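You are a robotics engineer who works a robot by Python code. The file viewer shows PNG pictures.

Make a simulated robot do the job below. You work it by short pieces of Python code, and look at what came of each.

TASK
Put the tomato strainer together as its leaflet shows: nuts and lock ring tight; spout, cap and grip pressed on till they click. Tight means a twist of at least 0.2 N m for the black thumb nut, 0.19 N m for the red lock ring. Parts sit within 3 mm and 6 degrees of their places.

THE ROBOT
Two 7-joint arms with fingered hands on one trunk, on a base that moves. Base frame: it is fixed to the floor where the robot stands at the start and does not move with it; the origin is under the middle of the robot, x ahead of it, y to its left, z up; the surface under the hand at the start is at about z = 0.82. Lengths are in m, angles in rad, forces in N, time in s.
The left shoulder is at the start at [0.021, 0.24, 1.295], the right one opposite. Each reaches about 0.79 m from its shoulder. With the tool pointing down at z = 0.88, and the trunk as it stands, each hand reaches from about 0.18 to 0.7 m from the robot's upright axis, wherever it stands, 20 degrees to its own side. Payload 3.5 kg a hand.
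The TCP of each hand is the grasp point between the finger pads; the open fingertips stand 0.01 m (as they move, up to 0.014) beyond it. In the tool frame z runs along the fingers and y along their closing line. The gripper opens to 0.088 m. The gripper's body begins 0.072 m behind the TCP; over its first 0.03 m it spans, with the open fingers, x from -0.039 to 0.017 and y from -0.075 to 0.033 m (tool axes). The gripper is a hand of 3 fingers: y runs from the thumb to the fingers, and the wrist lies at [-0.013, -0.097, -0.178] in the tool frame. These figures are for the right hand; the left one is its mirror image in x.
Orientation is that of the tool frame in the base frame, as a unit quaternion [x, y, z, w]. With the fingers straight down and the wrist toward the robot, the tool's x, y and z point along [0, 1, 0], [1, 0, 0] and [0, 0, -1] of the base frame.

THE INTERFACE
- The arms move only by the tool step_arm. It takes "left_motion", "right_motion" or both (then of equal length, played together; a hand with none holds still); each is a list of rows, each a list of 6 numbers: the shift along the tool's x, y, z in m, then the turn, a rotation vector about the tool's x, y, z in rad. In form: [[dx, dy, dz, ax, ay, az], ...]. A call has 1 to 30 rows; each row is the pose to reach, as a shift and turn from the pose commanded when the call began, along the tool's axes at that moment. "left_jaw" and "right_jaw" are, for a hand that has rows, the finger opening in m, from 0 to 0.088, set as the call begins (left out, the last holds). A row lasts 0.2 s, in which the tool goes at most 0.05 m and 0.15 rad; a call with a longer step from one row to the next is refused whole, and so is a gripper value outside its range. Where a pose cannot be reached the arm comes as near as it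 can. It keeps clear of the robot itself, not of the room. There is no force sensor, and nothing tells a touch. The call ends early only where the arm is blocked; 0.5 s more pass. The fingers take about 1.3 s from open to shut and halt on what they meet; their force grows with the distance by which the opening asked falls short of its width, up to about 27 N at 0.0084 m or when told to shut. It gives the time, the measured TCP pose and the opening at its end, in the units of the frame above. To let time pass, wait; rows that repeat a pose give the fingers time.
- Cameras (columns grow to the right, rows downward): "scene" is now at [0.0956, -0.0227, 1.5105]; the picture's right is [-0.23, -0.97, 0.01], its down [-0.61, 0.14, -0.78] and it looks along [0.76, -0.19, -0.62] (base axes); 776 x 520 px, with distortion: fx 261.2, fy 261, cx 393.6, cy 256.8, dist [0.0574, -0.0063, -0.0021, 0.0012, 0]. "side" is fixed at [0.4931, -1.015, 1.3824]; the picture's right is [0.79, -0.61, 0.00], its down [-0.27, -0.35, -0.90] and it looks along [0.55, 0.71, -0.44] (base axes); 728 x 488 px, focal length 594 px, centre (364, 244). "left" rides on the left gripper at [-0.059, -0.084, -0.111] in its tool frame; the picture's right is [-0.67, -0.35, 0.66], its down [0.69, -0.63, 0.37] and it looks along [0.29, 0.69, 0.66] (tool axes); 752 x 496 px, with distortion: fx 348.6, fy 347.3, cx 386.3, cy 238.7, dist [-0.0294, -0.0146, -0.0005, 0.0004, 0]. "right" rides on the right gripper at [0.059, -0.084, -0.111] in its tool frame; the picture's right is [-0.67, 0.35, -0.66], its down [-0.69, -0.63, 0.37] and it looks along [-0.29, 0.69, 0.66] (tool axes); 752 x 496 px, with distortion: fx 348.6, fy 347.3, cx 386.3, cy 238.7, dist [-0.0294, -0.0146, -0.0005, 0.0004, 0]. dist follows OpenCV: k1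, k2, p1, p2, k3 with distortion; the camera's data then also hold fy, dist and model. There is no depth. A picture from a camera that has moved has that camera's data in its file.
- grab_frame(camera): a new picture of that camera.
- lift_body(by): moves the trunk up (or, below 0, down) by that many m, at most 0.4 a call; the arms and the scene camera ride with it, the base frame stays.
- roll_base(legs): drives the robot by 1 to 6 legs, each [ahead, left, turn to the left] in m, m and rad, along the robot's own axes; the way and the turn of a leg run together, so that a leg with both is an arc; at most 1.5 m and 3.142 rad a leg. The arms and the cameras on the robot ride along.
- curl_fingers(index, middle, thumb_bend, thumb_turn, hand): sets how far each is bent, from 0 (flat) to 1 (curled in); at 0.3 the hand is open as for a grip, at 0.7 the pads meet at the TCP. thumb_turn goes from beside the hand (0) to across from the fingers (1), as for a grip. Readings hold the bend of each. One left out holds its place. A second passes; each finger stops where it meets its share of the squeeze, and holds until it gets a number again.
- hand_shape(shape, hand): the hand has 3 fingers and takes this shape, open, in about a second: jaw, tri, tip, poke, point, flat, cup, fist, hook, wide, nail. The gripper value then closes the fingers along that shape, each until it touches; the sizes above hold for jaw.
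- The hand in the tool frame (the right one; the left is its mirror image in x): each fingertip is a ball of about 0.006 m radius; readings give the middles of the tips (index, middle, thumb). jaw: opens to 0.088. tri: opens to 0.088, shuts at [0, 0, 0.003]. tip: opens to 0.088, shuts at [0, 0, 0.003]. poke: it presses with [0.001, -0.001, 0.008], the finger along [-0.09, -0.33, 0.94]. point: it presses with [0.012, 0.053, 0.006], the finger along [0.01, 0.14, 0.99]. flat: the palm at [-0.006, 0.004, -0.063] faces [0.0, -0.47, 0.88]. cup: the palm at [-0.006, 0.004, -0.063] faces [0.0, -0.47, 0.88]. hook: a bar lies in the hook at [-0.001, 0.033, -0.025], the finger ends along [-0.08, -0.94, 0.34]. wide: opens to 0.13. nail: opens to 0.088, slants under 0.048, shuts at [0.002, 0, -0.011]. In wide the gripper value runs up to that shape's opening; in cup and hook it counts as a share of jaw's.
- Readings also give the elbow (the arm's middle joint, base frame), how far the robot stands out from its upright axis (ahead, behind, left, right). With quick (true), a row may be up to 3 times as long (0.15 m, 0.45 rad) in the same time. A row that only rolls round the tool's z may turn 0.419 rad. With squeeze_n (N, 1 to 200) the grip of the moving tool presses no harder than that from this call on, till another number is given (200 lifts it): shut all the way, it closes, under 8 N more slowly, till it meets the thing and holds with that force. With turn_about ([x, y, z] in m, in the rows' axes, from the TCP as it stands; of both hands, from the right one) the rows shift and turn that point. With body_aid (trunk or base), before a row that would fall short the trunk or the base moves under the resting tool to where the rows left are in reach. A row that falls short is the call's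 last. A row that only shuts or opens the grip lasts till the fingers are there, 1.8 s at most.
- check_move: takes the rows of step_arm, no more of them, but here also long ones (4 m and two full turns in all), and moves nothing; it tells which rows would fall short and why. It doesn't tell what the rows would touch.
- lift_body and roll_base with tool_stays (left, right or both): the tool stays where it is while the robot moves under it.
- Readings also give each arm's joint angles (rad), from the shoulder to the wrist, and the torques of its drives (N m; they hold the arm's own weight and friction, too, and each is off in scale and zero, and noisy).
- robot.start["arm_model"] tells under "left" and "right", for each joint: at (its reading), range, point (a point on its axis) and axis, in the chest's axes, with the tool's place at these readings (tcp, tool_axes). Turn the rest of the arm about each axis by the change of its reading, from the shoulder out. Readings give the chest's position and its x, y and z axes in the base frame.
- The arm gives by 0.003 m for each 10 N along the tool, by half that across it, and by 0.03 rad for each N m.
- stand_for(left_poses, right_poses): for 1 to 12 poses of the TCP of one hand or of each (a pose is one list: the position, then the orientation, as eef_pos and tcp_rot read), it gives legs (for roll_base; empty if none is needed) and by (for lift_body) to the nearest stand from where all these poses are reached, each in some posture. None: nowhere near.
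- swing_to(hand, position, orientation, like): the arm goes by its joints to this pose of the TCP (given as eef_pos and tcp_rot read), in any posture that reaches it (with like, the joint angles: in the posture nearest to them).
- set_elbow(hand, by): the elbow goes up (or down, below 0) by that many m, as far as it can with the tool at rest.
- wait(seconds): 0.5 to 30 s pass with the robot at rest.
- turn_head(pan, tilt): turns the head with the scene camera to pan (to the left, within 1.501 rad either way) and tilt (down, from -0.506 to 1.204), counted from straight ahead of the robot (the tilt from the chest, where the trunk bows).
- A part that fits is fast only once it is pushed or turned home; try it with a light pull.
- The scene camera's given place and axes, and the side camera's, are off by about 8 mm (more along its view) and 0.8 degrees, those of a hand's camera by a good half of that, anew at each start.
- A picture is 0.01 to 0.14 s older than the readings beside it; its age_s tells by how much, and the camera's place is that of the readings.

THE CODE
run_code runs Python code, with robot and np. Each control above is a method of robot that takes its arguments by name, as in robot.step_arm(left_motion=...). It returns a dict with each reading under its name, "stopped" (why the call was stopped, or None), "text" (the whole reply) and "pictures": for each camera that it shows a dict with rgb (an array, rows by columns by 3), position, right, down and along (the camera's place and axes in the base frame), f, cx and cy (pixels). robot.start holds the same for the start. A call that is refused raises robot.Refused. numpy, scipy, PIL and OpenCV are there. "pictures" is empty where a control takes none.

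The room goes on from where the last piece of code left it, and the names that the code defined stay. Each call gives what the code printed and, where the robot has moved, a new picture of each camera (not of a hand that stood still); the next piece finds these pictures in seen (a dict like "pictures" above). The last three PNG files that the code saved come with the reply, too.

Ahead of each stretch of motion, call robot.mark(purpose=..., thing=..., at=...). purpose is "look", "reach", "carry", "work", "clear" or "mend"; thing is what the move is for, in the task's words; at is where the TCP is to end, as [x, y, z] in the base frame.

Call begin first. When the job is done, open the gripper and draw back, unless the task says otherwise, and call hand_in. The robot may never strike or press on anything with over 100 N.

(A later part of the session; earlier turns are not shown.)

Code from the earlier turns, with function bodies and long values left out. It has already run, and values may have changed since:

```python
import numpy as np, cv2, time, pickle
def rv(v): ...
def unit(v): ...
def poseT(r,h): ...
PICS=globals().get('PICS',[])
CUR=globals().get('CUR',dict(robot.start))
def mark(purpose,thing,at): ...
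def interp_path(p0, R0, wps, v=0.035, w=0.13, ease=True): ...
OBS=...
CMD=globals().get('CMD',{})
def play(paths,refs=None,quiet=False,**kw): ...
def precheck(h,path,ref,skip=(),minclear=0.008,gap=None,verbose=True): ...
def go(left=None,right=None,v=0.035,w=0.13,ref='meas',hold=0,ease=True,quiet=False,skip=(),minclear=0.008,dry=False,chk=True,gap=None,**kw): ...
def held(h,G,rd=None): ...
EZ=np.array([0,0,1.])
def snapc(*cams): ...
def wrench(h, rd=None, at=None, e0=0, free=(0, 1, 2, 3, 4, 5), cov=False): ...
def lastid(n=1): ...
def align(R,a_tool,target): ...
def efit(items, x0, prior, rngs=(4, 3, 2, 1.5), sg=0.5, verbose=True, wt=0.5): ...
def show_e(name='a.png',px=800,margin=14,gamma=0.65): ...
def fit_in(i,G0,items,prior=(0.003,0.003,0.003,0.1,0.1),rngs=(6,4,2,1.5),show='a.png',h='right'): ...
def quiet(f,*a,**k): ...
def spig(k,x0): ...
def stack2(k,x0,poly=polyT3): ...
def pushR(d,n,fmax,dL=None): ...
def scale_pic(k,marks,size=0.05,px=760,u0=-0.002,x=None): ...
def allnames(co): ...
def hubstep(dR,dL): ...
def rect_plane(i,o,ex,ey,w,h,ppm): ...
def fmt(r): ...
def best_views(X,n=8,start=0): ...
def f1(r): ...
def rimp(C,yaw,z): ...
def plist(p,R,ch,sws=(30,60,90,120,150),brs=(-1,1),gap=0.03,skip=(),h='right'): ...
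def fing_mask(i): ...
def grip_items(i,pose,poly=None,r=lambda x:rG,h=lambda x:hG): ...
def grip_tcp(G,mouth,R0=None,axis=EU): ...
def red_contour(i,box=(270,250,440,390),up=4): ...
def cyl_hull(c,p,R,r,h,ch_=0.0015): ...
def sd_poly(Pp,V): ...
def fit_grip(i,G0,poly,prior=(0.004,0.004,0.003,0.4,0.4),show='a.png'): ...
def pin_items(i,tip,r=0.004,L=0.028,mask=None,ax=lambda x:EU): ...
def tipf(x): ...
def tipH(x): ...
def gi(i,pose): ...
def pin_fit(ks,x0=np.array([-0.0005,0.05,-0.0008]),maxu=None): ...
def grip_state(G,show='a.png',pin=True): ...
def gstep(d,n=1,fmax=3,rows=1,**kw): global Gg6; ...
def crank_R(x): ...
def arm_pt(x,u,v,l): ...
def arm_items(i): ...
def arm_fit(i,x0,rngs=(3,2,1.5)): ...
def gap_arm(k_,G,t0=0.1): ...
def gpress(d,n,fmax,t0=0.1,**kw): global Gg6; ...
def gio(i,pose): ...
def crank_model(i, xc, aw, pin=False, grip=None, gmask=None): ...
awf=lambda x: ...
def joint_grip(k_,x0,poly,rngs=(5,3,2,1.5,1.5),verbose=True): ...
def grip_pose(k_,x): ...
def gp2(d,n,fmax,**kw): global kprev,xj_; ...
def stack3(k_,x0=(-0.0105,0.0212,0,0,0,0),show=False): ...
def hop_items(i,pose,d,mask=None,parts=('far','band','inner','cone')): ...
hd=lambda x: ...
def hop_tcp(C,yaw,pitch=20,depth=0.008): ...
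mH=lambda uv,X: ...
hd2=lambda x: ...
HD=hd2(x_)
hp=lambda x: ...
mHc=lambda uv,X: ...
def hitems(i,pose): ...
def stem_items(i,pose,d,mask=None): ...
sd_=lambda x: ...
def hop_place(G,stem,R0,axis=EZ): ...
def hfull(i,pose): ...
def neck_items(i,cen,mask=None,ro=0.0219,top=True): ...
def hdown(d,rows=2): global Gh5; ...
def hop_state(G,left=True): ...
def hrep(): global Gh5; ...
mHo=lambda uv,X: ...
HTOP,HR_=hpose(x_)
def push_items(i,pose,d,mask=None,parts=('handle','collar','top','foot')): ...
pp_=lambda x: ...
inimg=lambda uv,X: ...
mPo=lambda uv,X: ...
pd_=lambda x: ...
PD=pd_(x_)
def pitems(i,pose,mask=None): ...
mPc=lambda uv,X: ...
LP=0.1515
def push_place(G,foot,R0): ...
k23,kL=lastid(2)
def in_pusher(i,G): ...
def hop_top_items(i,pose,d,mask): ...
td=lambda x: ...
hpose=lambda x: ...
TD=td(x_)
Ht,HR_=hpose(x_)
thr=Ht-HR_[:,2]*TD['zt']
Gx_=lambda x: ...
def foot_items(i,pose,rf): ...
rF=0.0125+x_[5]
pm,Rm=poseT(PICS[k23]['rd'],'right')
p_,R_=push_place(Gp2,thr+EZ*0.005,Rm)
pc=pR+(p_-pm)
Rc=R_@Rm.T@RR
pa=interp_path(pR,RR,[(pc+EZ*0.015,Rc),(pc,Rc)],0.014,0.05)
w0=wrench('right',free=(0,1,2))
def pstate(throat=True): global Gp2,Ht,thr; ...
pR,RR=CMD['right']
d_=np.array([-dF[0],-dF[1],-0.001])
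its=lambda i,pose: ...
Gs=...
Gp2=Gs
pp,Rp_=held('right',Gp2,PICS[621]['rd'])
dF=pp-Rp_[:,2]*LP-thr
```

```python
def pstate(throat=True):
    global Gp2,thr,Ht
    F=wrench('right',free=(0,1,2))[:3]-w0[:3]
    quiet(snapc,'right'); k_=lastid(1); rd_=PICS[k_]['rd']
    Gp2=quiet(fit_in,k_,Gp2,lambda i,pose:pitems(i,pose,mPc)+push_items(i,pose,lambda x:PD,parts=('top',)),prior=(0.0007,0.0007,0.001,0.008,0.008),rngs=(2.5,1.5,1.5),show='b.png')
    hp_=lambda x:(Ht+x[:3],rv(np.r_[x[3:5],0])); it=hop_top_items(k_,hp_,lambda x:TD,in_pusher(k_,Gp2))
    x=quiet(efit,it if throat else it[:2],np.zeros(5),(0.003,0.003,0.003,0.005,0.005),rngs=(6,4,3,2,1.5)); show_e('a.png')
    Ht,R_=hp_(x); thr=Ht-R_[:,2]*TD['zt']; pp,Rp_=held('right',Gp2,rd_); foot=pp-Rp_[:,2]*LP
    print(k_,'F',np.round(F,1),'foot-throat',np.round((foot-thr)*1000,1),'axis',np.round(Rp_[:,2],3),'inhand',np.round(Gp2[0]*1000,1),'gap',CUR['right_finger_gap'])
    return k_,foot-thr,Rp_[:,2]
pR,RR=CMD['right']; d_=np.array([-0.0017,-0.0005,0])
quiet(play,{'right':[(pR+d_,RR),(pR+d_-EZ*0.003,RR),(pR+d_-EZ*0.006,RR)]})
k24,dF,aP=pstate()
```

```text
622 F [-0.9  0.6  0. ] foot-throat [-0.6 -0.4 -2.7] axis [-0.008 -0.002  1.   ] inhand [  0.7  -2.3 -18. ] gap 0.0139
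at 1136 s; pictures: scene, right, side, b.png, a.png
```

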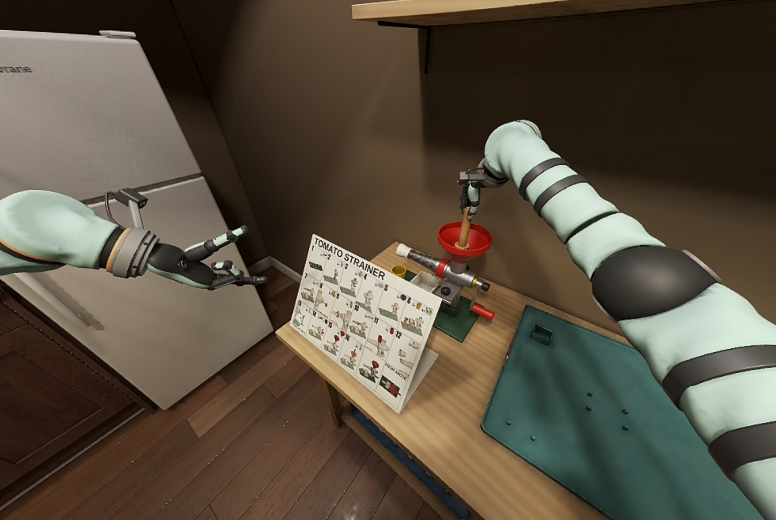

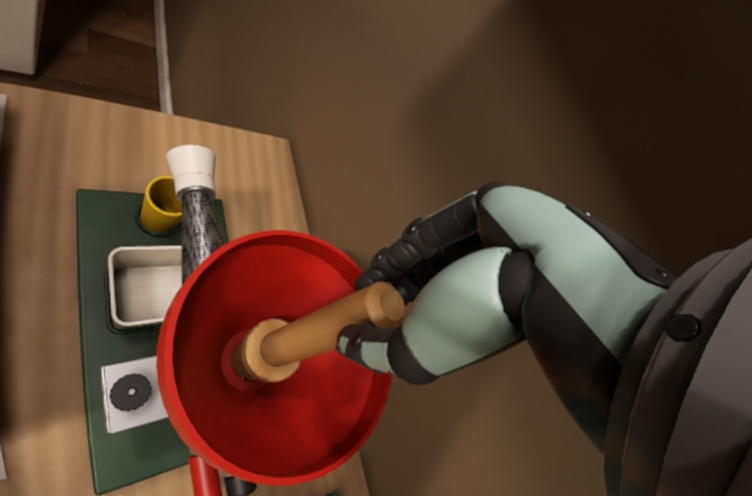

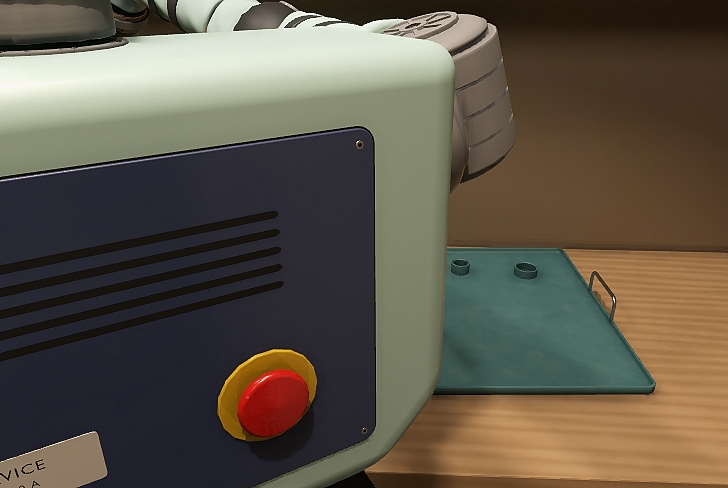

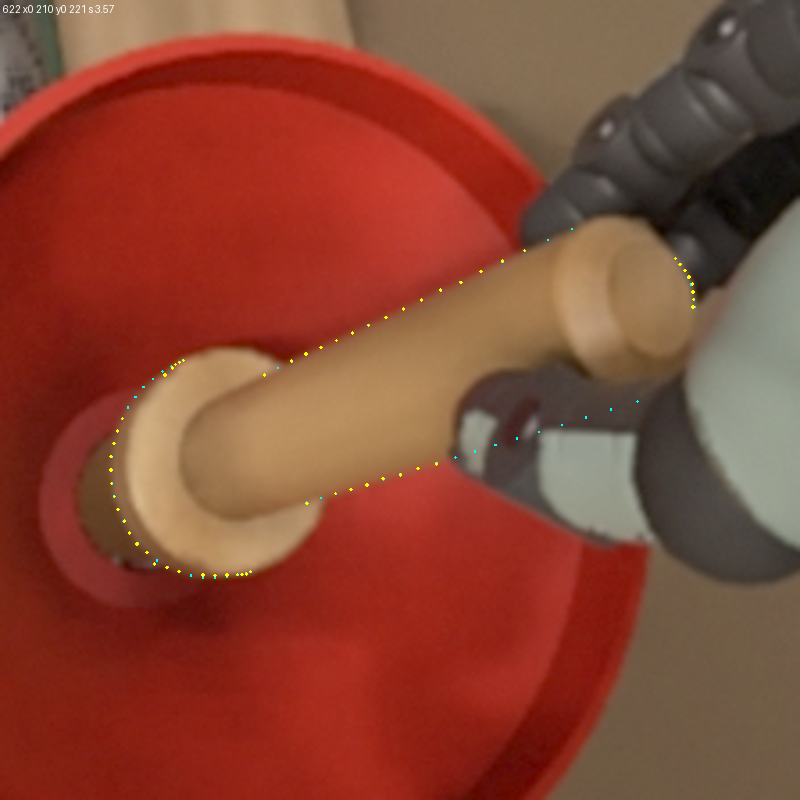

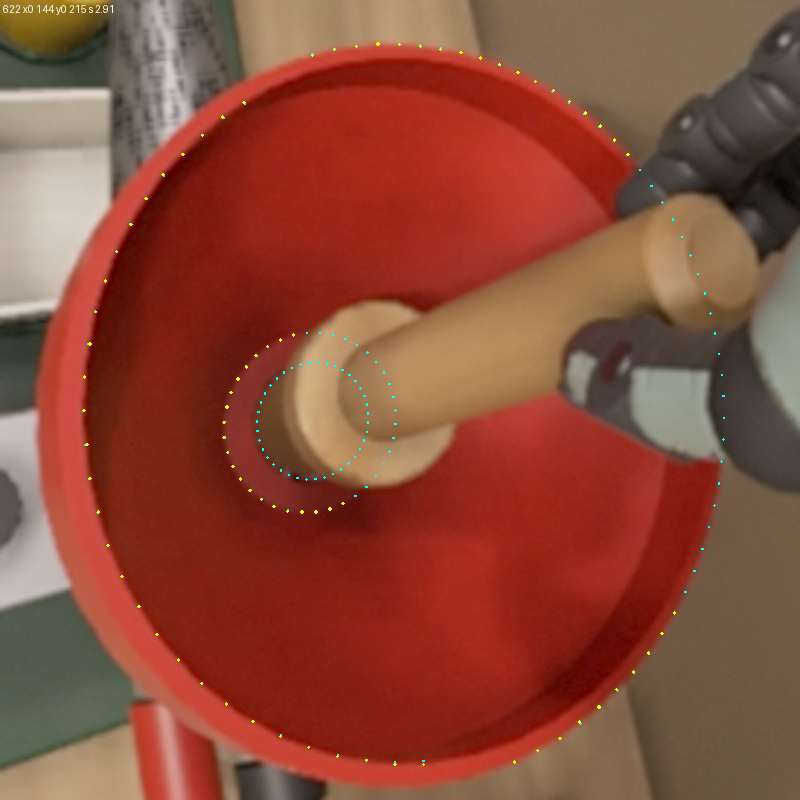

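```python
pR,RR=CMD['right']; d_=np.array([0.0005,0.0002,0])
quiet(play,{'right':[(pR+d_-EZ*z_,RR) for z_ in (0.003,0.007)]})
F=wrench('right',free=(0,1,2))[:3]-w0[:3]; print(np.round(F,1))
if abs(F[2])<2.5:
    pR,RR=CMD['right']
    quiet(play,{'right':[(pR-EZ*z_,RR) for z_ in (0.005,0.011,0.017,0.022)]})
k24,dF,aP=pstate(False)
```

```text
[-0.4  0.1  0.4]
623 F [-0.6  0.7  0.2] foot-throat [  0.    3.8 -32.1] axis [-0.011 -0.016  1.   ] inhand [  0.6  -2.  -18.1] gap 0.0153
at 1138 s; pictures: scene, right, side, b.png, a.png
```

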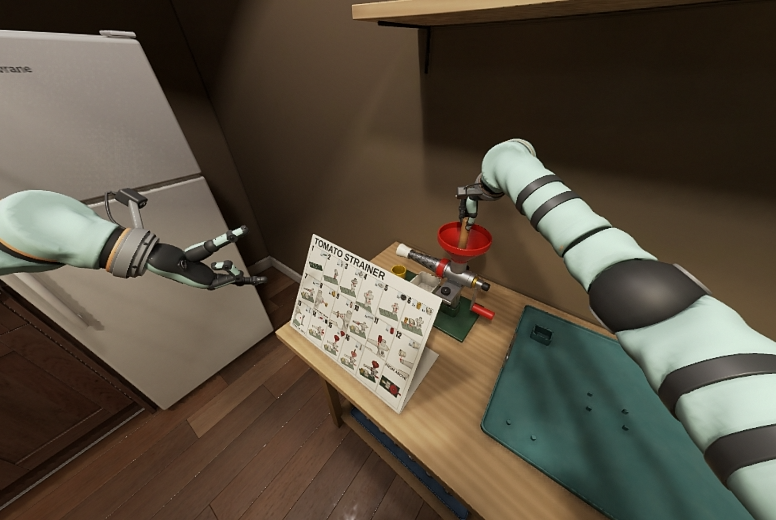

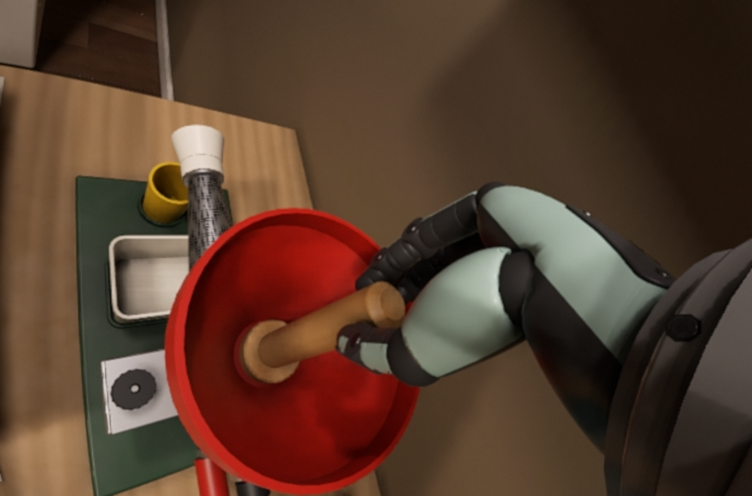

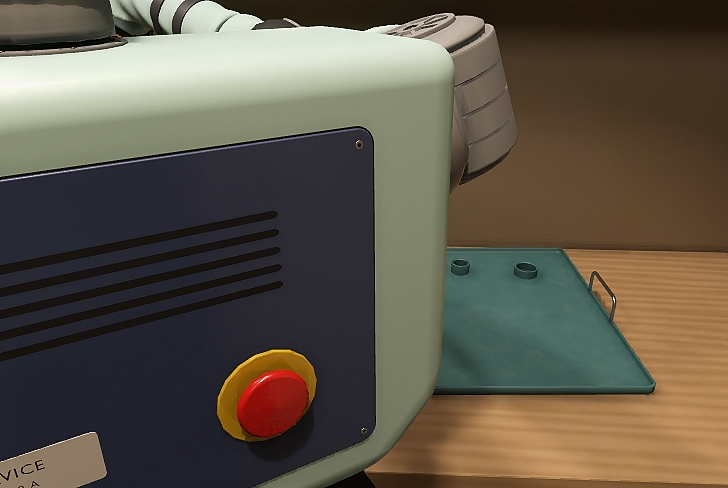

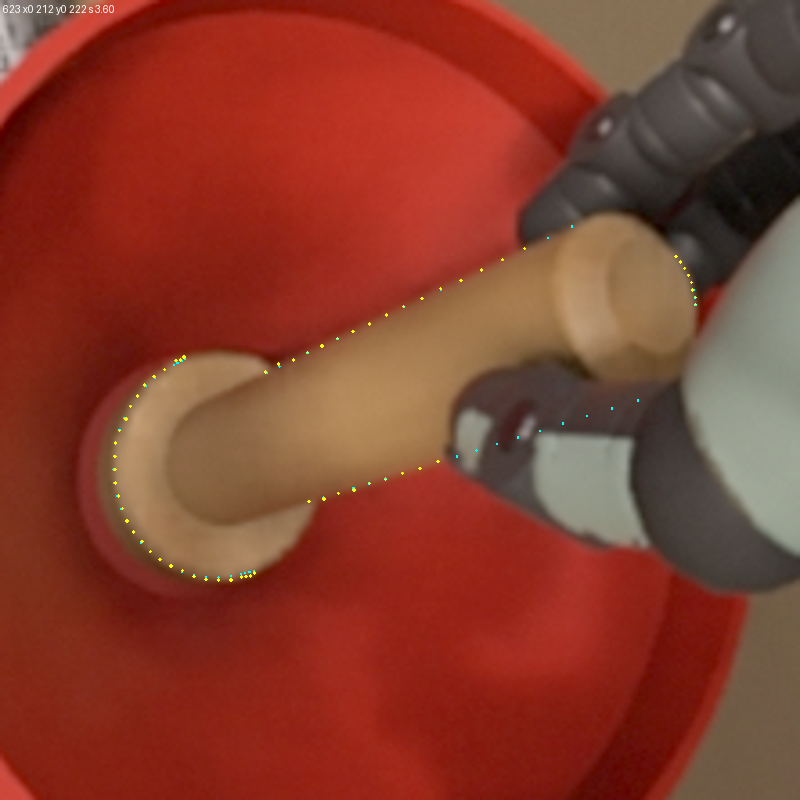

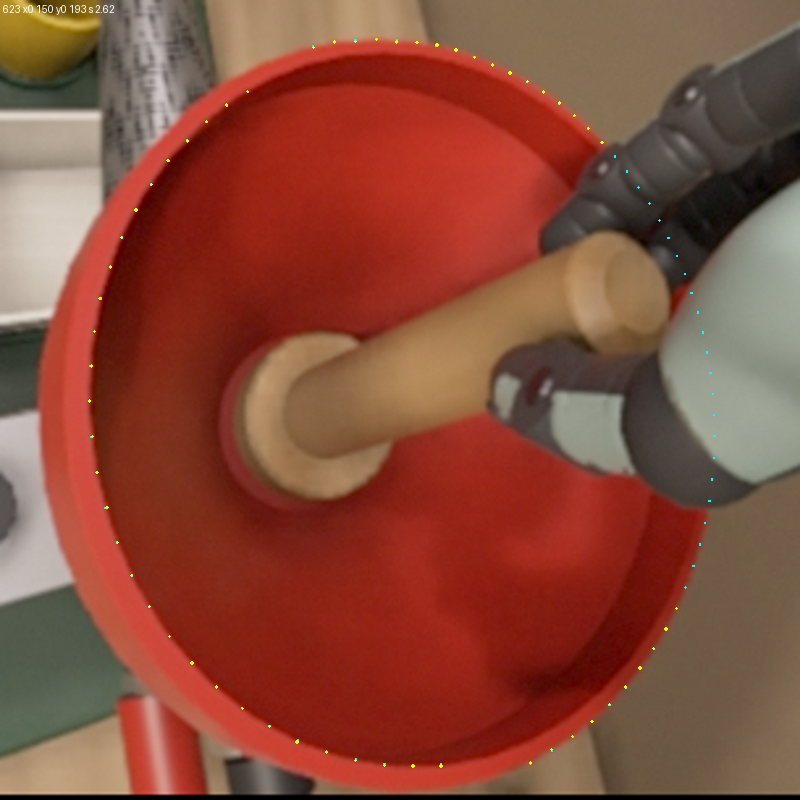

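```python
pR,RR=CMD['right']
quiet(play,{'right':[(pR-EZ*z_,RR) for z_ in (0.003,0.005)]})
k24,dF,aP=pstate(False)
```

```text
624 F [-0.5  0.3 -2.9] foot-throat [ -0.3   3.9 -34.3] axis [-0.011 -0.017  1.   ] inhand [  0.7  -2.1 -18.3] gap 0.0154
at 1139 s; pictures: scene, side, b.png, a.png
```

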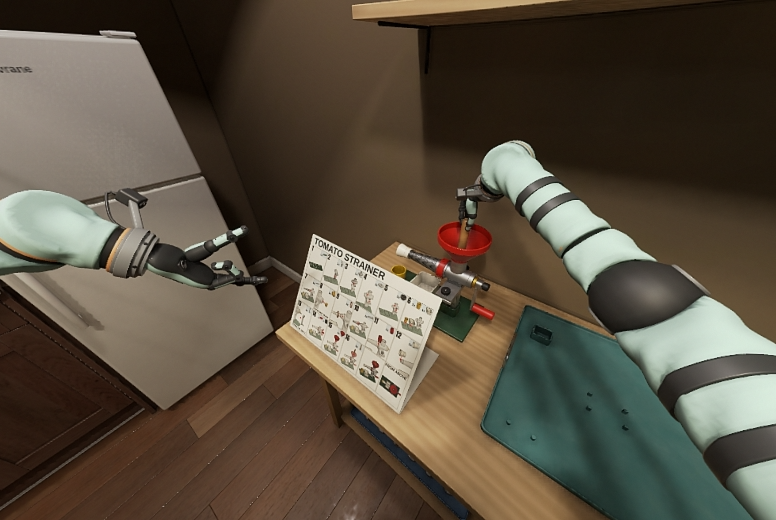

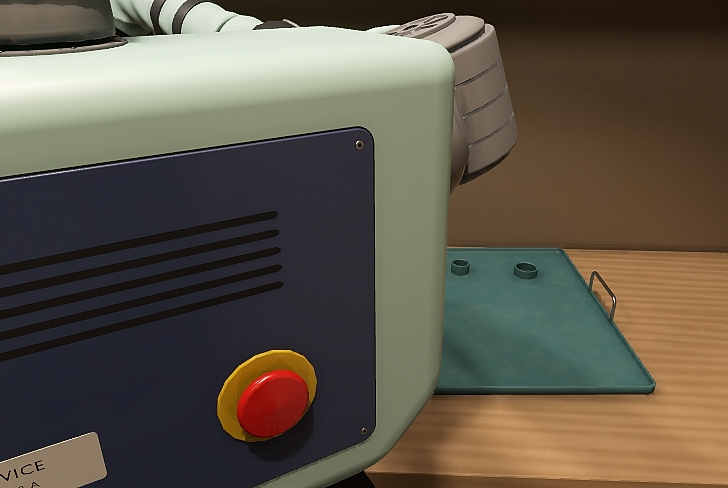

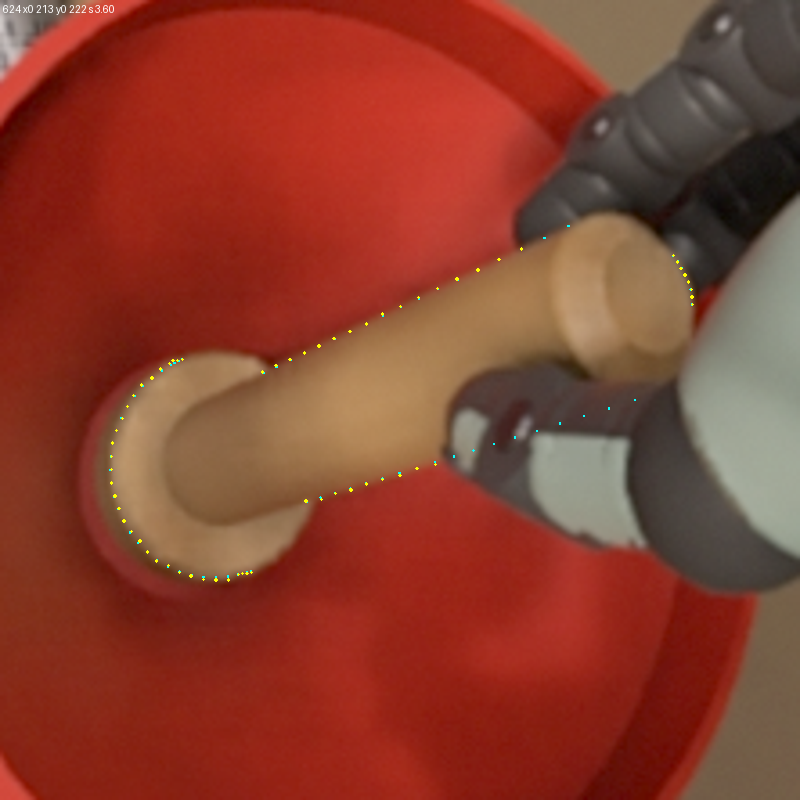

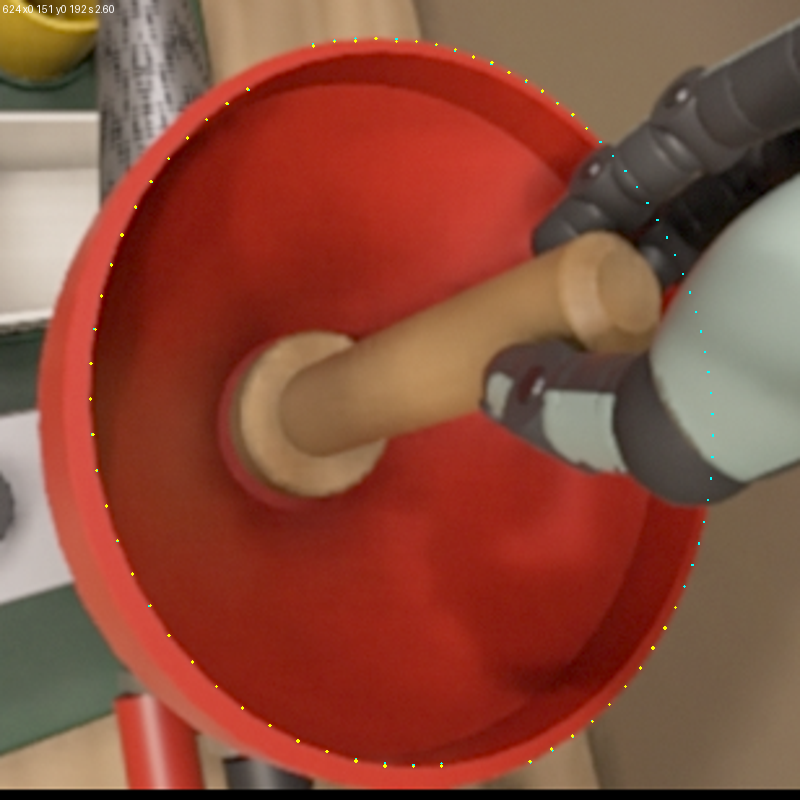

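```python
import inspect
print(CMD['right'][0], np.round(CMD['right'][1],3))
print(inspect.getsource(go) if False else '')
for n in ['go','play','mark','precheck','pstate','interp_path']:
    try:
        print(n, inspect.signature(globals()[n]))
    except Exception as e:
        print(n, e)
print(pstate(False))
print(lastid('right'), lastid('scene'), lastid('left'))
```

```text
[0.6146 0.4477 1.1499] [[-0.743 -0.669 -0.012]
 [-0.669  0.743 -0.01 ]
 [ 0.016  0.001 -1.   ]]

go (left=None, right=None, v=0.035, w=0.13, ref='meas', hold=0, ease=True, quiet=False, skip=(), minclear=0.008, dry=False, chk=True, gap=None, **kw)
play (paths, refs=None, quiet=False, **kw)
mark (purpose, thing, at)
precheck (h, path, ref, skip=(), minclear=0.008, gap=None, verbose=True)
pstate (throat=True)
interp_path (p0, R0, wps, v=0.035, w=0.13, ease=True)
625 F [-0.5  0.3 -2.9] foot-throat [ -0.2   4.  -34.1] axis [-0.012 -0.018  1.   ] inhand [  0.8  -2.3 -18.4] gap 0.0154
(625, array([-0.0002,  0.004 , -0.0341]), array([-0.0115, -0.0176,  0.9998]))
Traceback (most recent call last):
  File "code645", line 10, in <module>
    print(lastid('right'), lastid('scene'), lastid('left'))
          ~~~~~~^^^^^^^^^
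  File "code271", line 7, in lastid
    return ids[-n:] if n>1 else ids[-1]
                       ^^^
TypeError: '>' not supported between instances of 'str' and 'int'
at 1139 s; pictures: b.png, a.png
```

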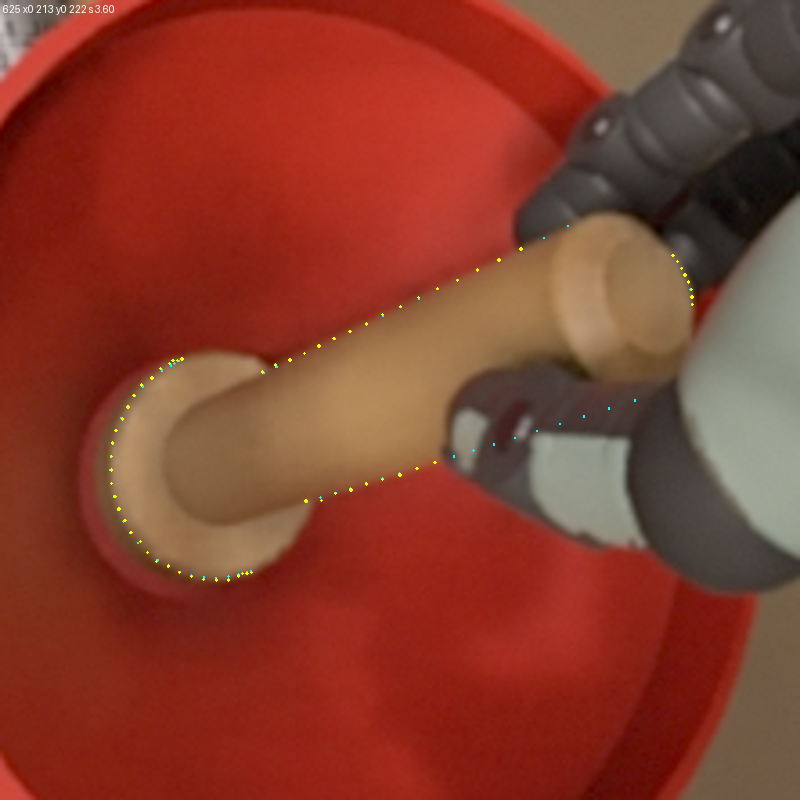

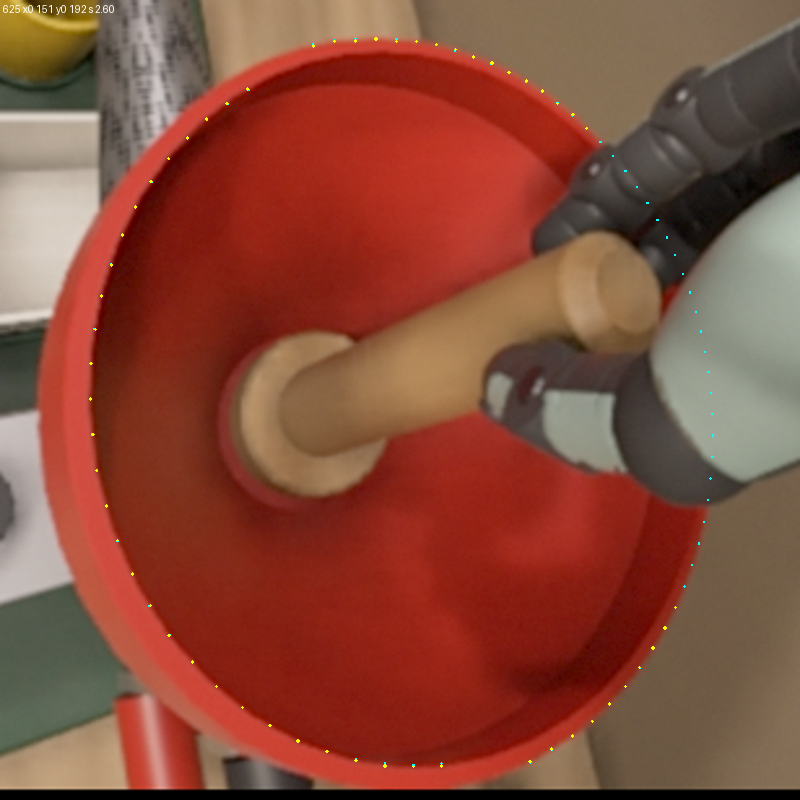

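```python
p,R=CMD['right']
print(p, CUR.keys() if isinstance(CUR,dict) else type(CUR))
wps=[(p+np.array([0,0,0.05]),R),(np.array([0.68,0.39,1.225]),R),(np.array([0.80,0.31,1.23]),R)]
path=interp_path(p+np.array([0,0,0.002]),R,wps,v=0.035,w=0.13)
print(len(path))
print(precheck('right',path,CMD['right'],skip=(),minclear=0.004,gap=0.045))
print([o if not isinstance(o,(tuple,list)) else o[0] for o in OBS] if not isinstance(OBS,dict) else list(OBS.keys()))
```

```text
[0.6146 0.4477 1.1499] dict_keys(['stopped', 'text', 't', 'left_eef_pos', 'left_tcp_rot', 'left_finger_gap', 'left_shape', 'left_bend', 'left_fingertips', 'left_joint angles', 'left_joint torques', 'left_elbow', 'right_eef_pos', 'right_tcp_rot', 'right_finger_gap', 'right_shape', 'right_bend', 'right_fingertips', 'right_joint angles', 'right_joint torques', 'right_elbow', "right joints allow a turn about the tool's z of", 'trunk travel left (down, up)', 'robot x, y, heading', 'stands out', 'chest position', 'chest axes', 'head pan, tilt'])
10
right n 10 err 0.0000 margin j4 0.51 | q [ 1.11  0.97 -0.44  1.95  1.85 -2.13  1.49] elb [1.113 0.244 1.245] | hopperA/finger 35 hopperM/finger 52 hopperB/finger 80 hNeck/finger 112
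None
['table', 'wall', 'wallR', 'leaflet', 'tray', 'handleL', 'handleR', 'gbase', 'socket', 'postP', 'postS', 'hTube', 'hCollar', 'hNeck', 'fridge', 'holder', 'nutF', 'nutN', 'strut', 'dishA', 'dishB', 'dishC0', 'dishC1', 'dishC2', 'dishC3', 'cup', 'shaft', 'gasket', 'scrA', 'scrB', 'scrC', 'scrD', 'shelf', 'bracketL', 'ring', 'spout', 'hub', 'karm', 'pin', 'cap', 'grip', 'hholder', 'hopperA', 'hopperM', 'hopperB']
at 1139 s; pictures: scene, side
```

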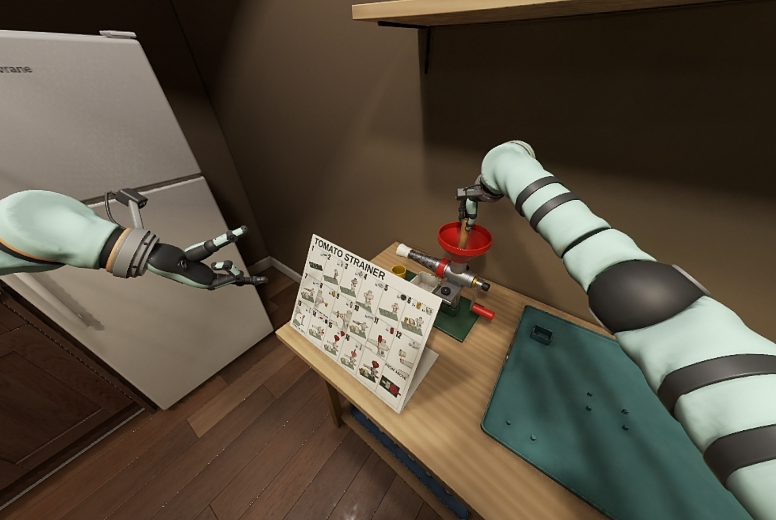

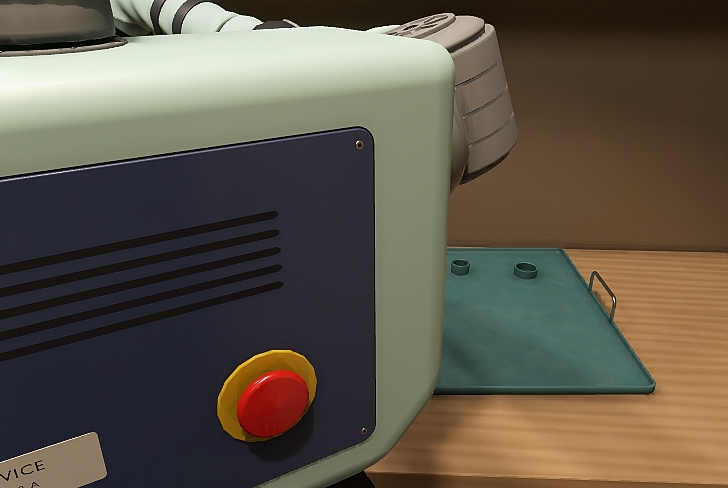

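```python
p,R=CMD['right']
mark('clear','wooden pusher',np.array([0.80,0.31,1.23]))
p1=p+np.array([0,0,0.002])
r=play({'right':[(p1,R)]*4},right_jaw=0.045)
print(CUR['right_finger_gap'])
i=snapc('right')
print(i)
print(np.round(wrench('right',free=(0,1,2))[:3]-w0[:3],1))
```

```text
right t 1140.0 [0.6128 0.4471 1.1528] dp [-1.7 -0.6  0.9] dr [ 2. -3.  0.] gap 0.042 elb [0.914 0.209 1.27 ] q [ 1.47  0.37 -0.61  0.66  1.23 -1.44  0.68] chz 1.271
0.042
pics [('right', 626)]
[{'position': array([0.6264, 0.3437, 1.2723]), 'right': array([0.2645, 0.7083, 0.6545]), 'down': array([ 0.9275, -0.0011, -0.3737]), 'along': array([-0.264 ,  0.7059, -0.6573]), 'f': 348.6, 'cx': 386.3, 'cy': 238.7, 'fy': 347.3, 'dist': array([-0.0294, -0.0146, -0.0005,  0.0004,  0.    ]), 'model': 'radial', 'age_s': 0.1, 'rgb': array([[[124, 107,  93],
        [125, 108,  93],
        [125, 108,  91],
        ...,
        [ 35,  23,  13],
        [ 35,  23,  13],
        [ 35,  24,  14]],

       [[125, 108,  93],
        [125, 107,  92],
        [127, 109,  93],
        ...,
        [ 35,  24,  13],
        [ 34,  23,  13],
        [ 34,  24,  13]],

       [[125, 107,  93],
        [126, 108,  93],
        [126, 108,  92],
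        ...,
        [ 34,  24,  13],
        [ 35,  24,  14],
        [ 35,  24,  14]],

       ...,

       [[117,  86,  59],
        [117,  86,  59],
        [115,  84,  59],
        ...,
        [ 33,  24,  17],
        [ 33,  23,  17],
        [ 33,  22,  15]],

       [[118,  87,  59],
        [116,  85,  58],
        [116,  85,  59],
        ...,
        [ 33,  23,  17],
        [ 33,  23,  17],
        [ 33,  23,  17]],

       [[119,  89,  60],
        [119,  88,  61],
        [116,  85,  59],
        ...,
        [ 33,  23,  17],
        [ 33,  23,  17],
        [ 33,  23,  17]]], shape=(496, 752, 3), dtype=uint8), 'cam': 'right', 'rd': {'stopped': None, 't': 1140.0, 'left_eef_pos': [0.3392, -0.2705, 1.23], 'left_tcp_rot': [-0.559, 0.423, -0.429, 0.57], 'left_finger_gap': 0.0848, 'left_shape': 'fingers', 'left_bend': [0.29, 1.0, 0.34, 0.94], 'left_fingertips': [[-0.0119, 0.0526, 0.0002], [0.0076, -0.0055, -0.0484], [-0.0146, -0.0474, 0.0033]], 'left_joint angles': [0.885, 1.887, -0.89, 2.049, -0.716, 0.909, -1.37], 'left_joint torques': [8.39, 11.46, 7.41, -1.4, 0.24, -0.19, -0.13], 'left_elbow': [0.0359, -0.5862, 1.3682], 'right_eef_pos': [0.7575646394613077, -0.045873684224916146, 1.1533245236040666], 'right_tcp_rot': [-0.021706931567195605, 0.9997444083824758, 8.204308448190387e-05, -0.006318251248786212], 'right_finger_gap': 0.042, 'right_shape': 'jaw', 'right_bend': [0.5, 0.5, 0.55, 1.0], 'right_fingertips': [[0.006, 0.0278, 0.0034], [-0.0108, 0.0276, 0.0033], [0.0002, -0.0287, 0.0026]], 'right_joint angles': [1.466, 0.368, -0.613, 0.656, 1.234, -1.443, 0.677], 'right_joint torques': [16.75, 4.57, 2.48, 3.54, 0.09, 0.24, 0.06], 'right_elbow': [0.8371, -0.4215, 1.2703], "right joints allow a turn about the tool's z of": [0.524, -0.349], 'trunk travel left (down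, up)': [-0.344, 0.111], 'robot x, y, heading': [0.5472, -0.7259, 1.434], 'stands out': [0.76, 0.26, 0.599, 0.316], 'chest position': [0.5451, -0.742, 1.2714], 'chest axes': [[0.141, 0.9894, -0.0356], [-0.99, 0.141, -0.0013], [0.0037, 0.0355, 0.9994]], 'head pan, tilt': [0.099, 0.621]}, 'id': 626, 'raw': (array([0.6274, 0.346 , 1.2654]), array([[ 0.27  ,  0.9271, -0.2602],
       [ 0.7129, -0.0108,  0.7012],
       [ 0.6472, -0.3748, -0.6638]]))}]
[-0.2 -0.2 -0.2]
at 1140 s; pictures: scene, right, side
```

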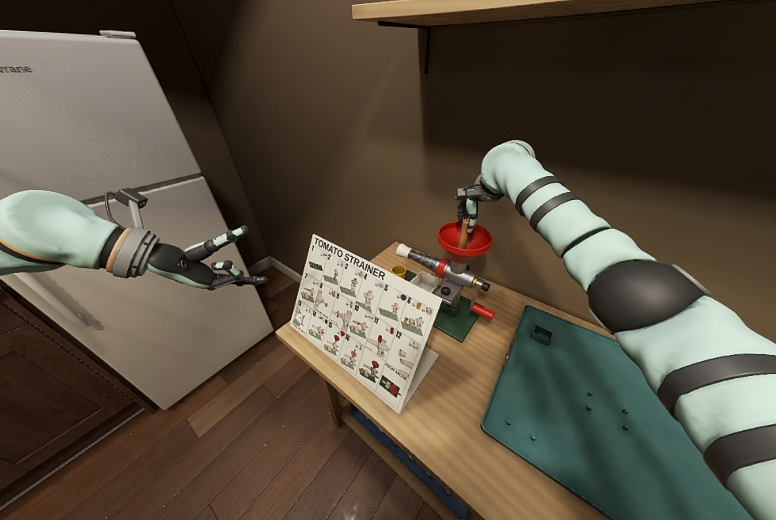

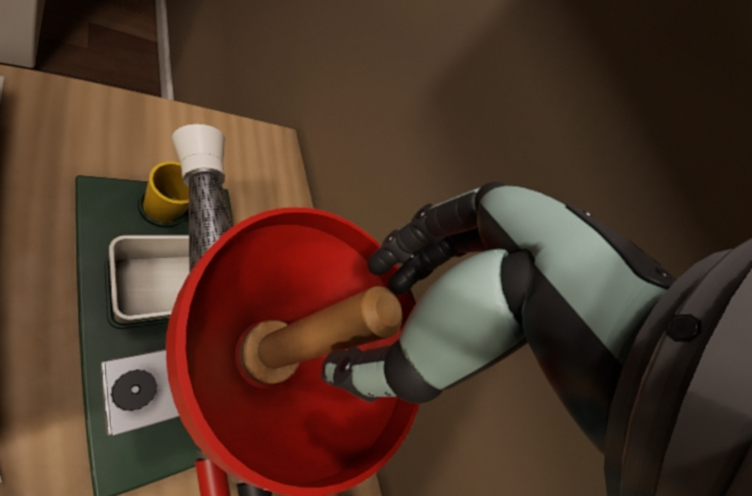

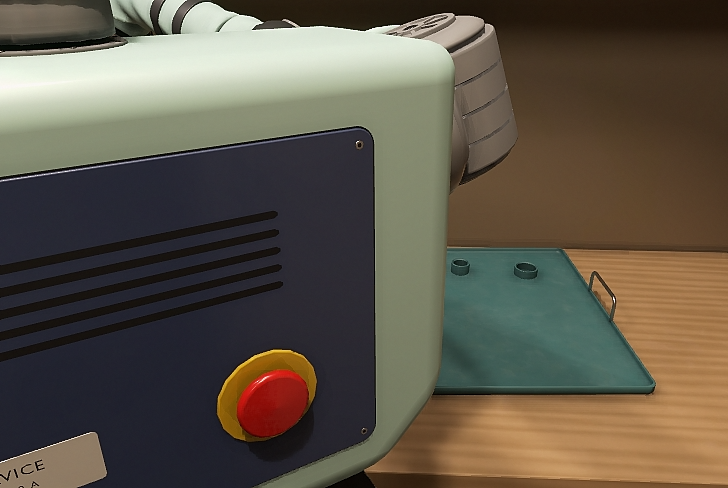

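```python
p,R=CMD['right']
wps=[(p+np.array([0.001,-0.001,0.045]),R),(np.array([0.66,0.405,1.22]),R)]
go(right=wps,v=0.03,w=0.13,ref='cmd',gap=0.045)
_=snapc('right','left','scene')
```

```text
right n 5 err 0.0000 margin j4 0.56 | q [ 1.38  0.55 -0.54  1.15  1.41 -1.83  1.01] elb [0.965 0.234 1.263] | hopperA/finger 33 hopperM/finger 50 hopperB/finger 78 hNeck/finger 110
right t 1141.6 [0.66   0.4028 1.2221] dp [-0.  -2.2  2.1] dr [ 2. -3.  0.] gap 0.0444 elb [0.973 0.235 1.265] q [ 1.4   0.57 -0.57  1.18  1.45 -1.85  1.04] chz 1.265
pics [('right', 627), ('left', 628), ('scene', 629)]
at 1142 s; pictures: scene, right, side
```

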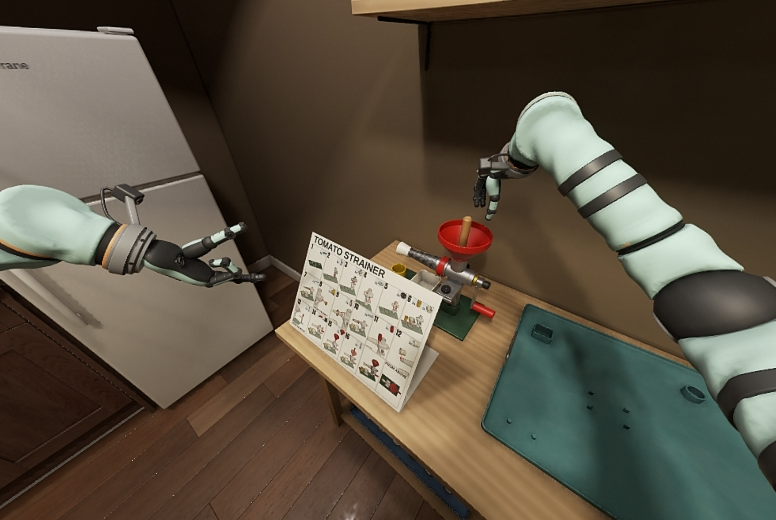

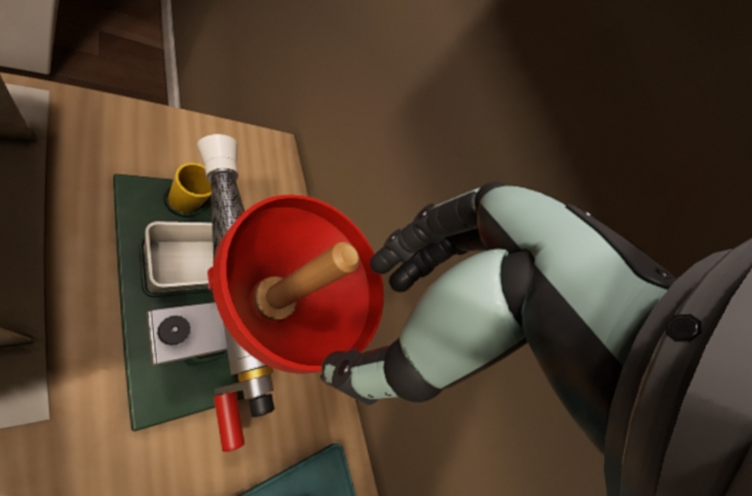

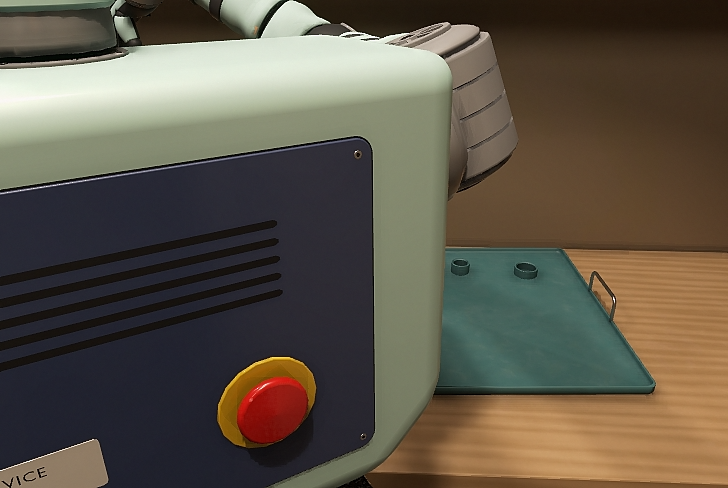

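```python
from PIL import Image
im=PICS[628]['rgb']; Image.fromarray(im).save('l.png')
im=PICS[627]['rgb']; Image.fromarray(im[110:470,100:420]).resize((960,1080),Image.BICUBIC).save('r.png')
im=PICS[629]['rgb']; Image.fromarray(im[200:360,370:520]).resize((900,960),Image.BICUBIC).save('s.png')
```

```text
at 1142 s; pictures: l.png, r.png, s.png
```

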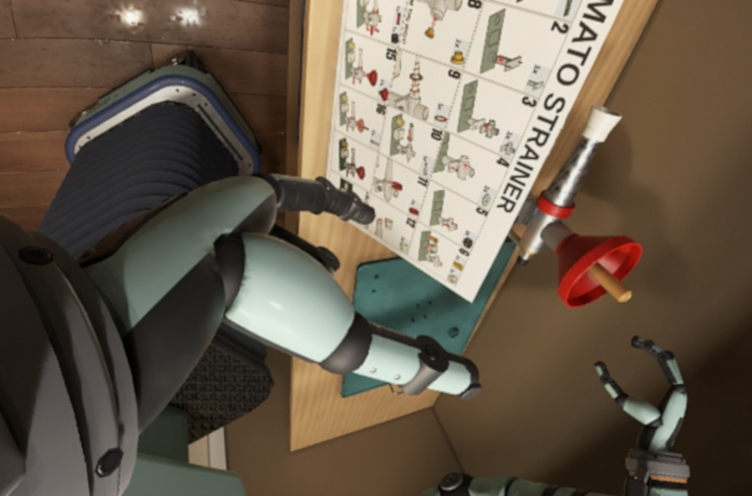

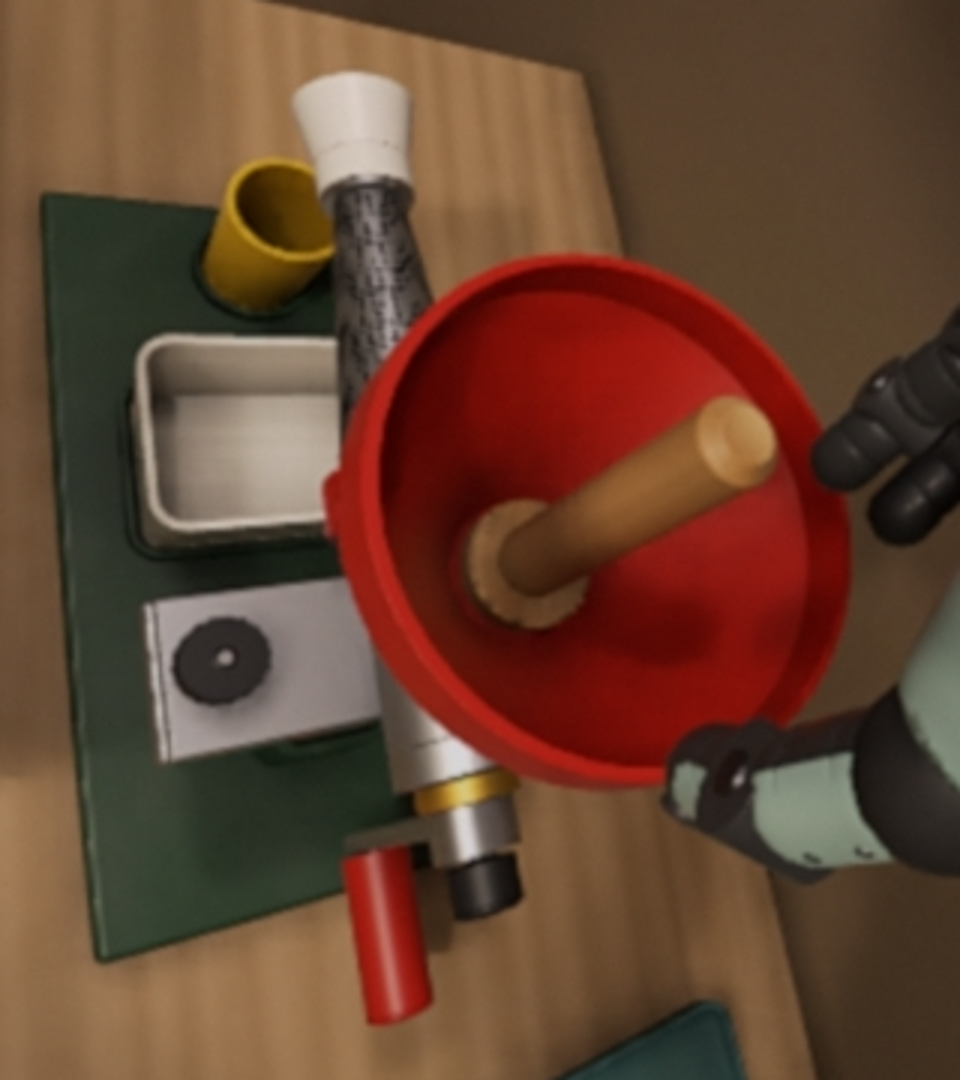

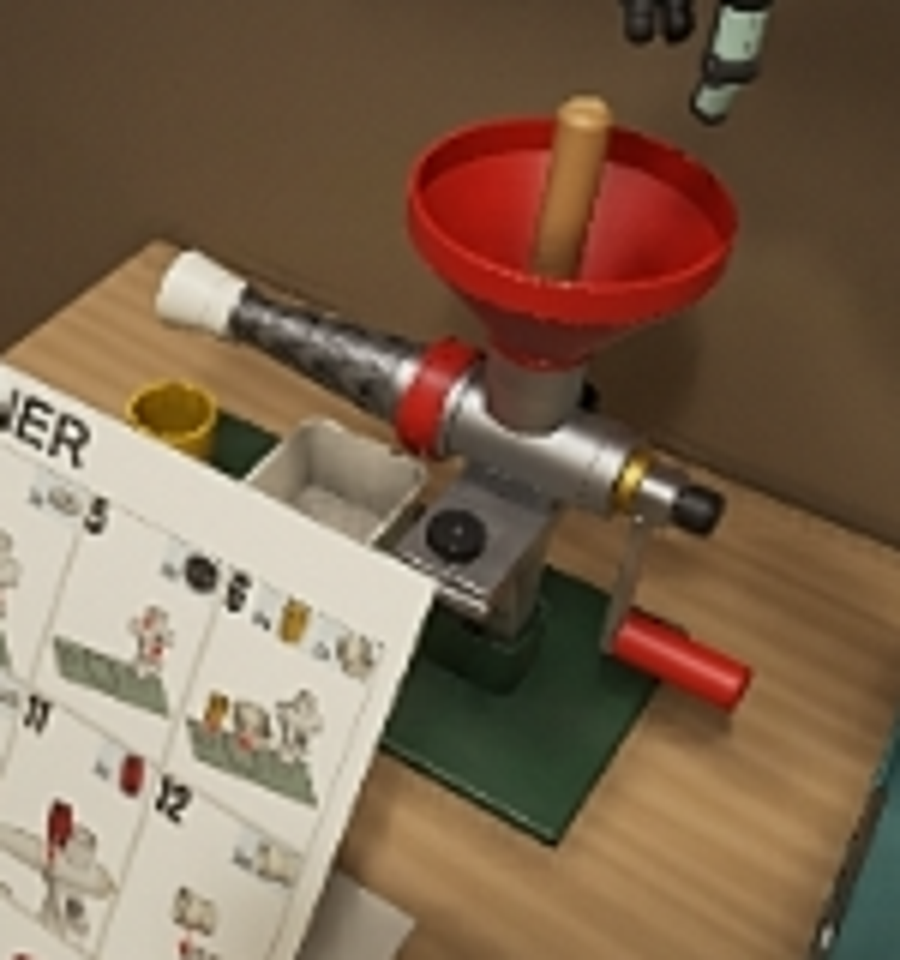

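```python
import dis
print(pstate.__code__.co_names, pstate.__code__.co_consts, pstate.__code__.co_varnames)
print(HD); print(PD); print(HTOP)
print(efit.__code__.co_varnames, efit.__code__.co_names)
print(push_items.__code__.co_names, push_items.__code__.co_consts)
try:
    print(stack3(627,show=True))
except Exception as e:
    print('err',e)
```

```text
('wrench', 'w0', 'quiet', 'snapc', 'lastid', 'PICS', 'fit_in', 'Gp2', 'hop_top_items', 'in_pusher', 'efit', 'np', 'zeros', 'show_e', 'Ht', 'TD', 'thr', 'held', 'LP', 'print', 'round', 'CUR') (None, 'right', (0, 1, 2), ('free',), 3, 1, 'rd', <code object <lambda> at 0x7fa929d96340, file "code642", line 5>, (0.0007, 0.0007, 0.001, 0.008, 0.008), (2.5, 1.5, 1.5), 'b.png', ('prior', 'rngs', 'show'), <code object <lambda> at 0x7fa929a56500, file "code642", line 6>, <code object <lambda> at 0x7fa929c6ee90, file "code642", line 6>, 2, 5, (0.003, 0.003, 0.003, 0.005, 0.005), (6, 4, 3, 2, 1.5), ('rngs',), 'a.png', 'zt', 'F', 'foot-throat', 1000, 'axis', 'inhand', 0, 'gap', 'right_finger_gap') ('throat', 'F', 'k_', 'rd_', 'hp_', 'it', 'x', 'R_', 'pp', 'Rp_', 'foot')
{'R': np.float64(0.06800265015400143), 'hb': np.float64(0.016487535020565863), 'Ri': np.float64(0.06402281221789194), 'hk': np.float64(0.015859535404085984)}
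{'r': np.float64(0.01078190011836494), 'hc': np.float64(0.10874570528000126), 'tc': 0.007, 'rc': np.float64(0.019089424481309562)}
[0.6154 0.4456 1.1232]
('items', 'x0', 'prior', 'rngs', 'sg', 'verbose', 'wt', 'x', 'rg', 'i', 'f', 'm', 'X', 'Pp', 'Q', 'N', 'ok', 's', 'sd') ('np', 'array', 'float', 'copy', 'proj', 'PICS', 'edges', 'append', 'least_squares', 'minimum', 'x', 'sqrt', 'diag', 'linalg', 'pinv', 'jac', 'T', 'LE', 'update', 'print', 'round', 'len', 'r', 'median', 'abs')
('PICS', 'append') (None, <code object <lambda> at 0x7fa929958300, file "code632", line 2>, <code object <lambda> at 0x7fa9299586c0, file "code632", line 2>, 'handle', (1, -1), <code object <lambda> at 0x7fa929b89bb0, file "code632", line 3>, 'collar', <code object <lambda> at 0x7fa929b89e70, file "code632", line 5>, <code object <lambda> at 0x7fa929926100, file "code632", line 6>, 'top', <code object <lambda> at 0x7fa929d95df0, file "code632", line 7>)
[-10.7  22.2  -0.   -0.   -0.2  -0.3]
at 1142 s; pictures: none, as the robot has not moved
```

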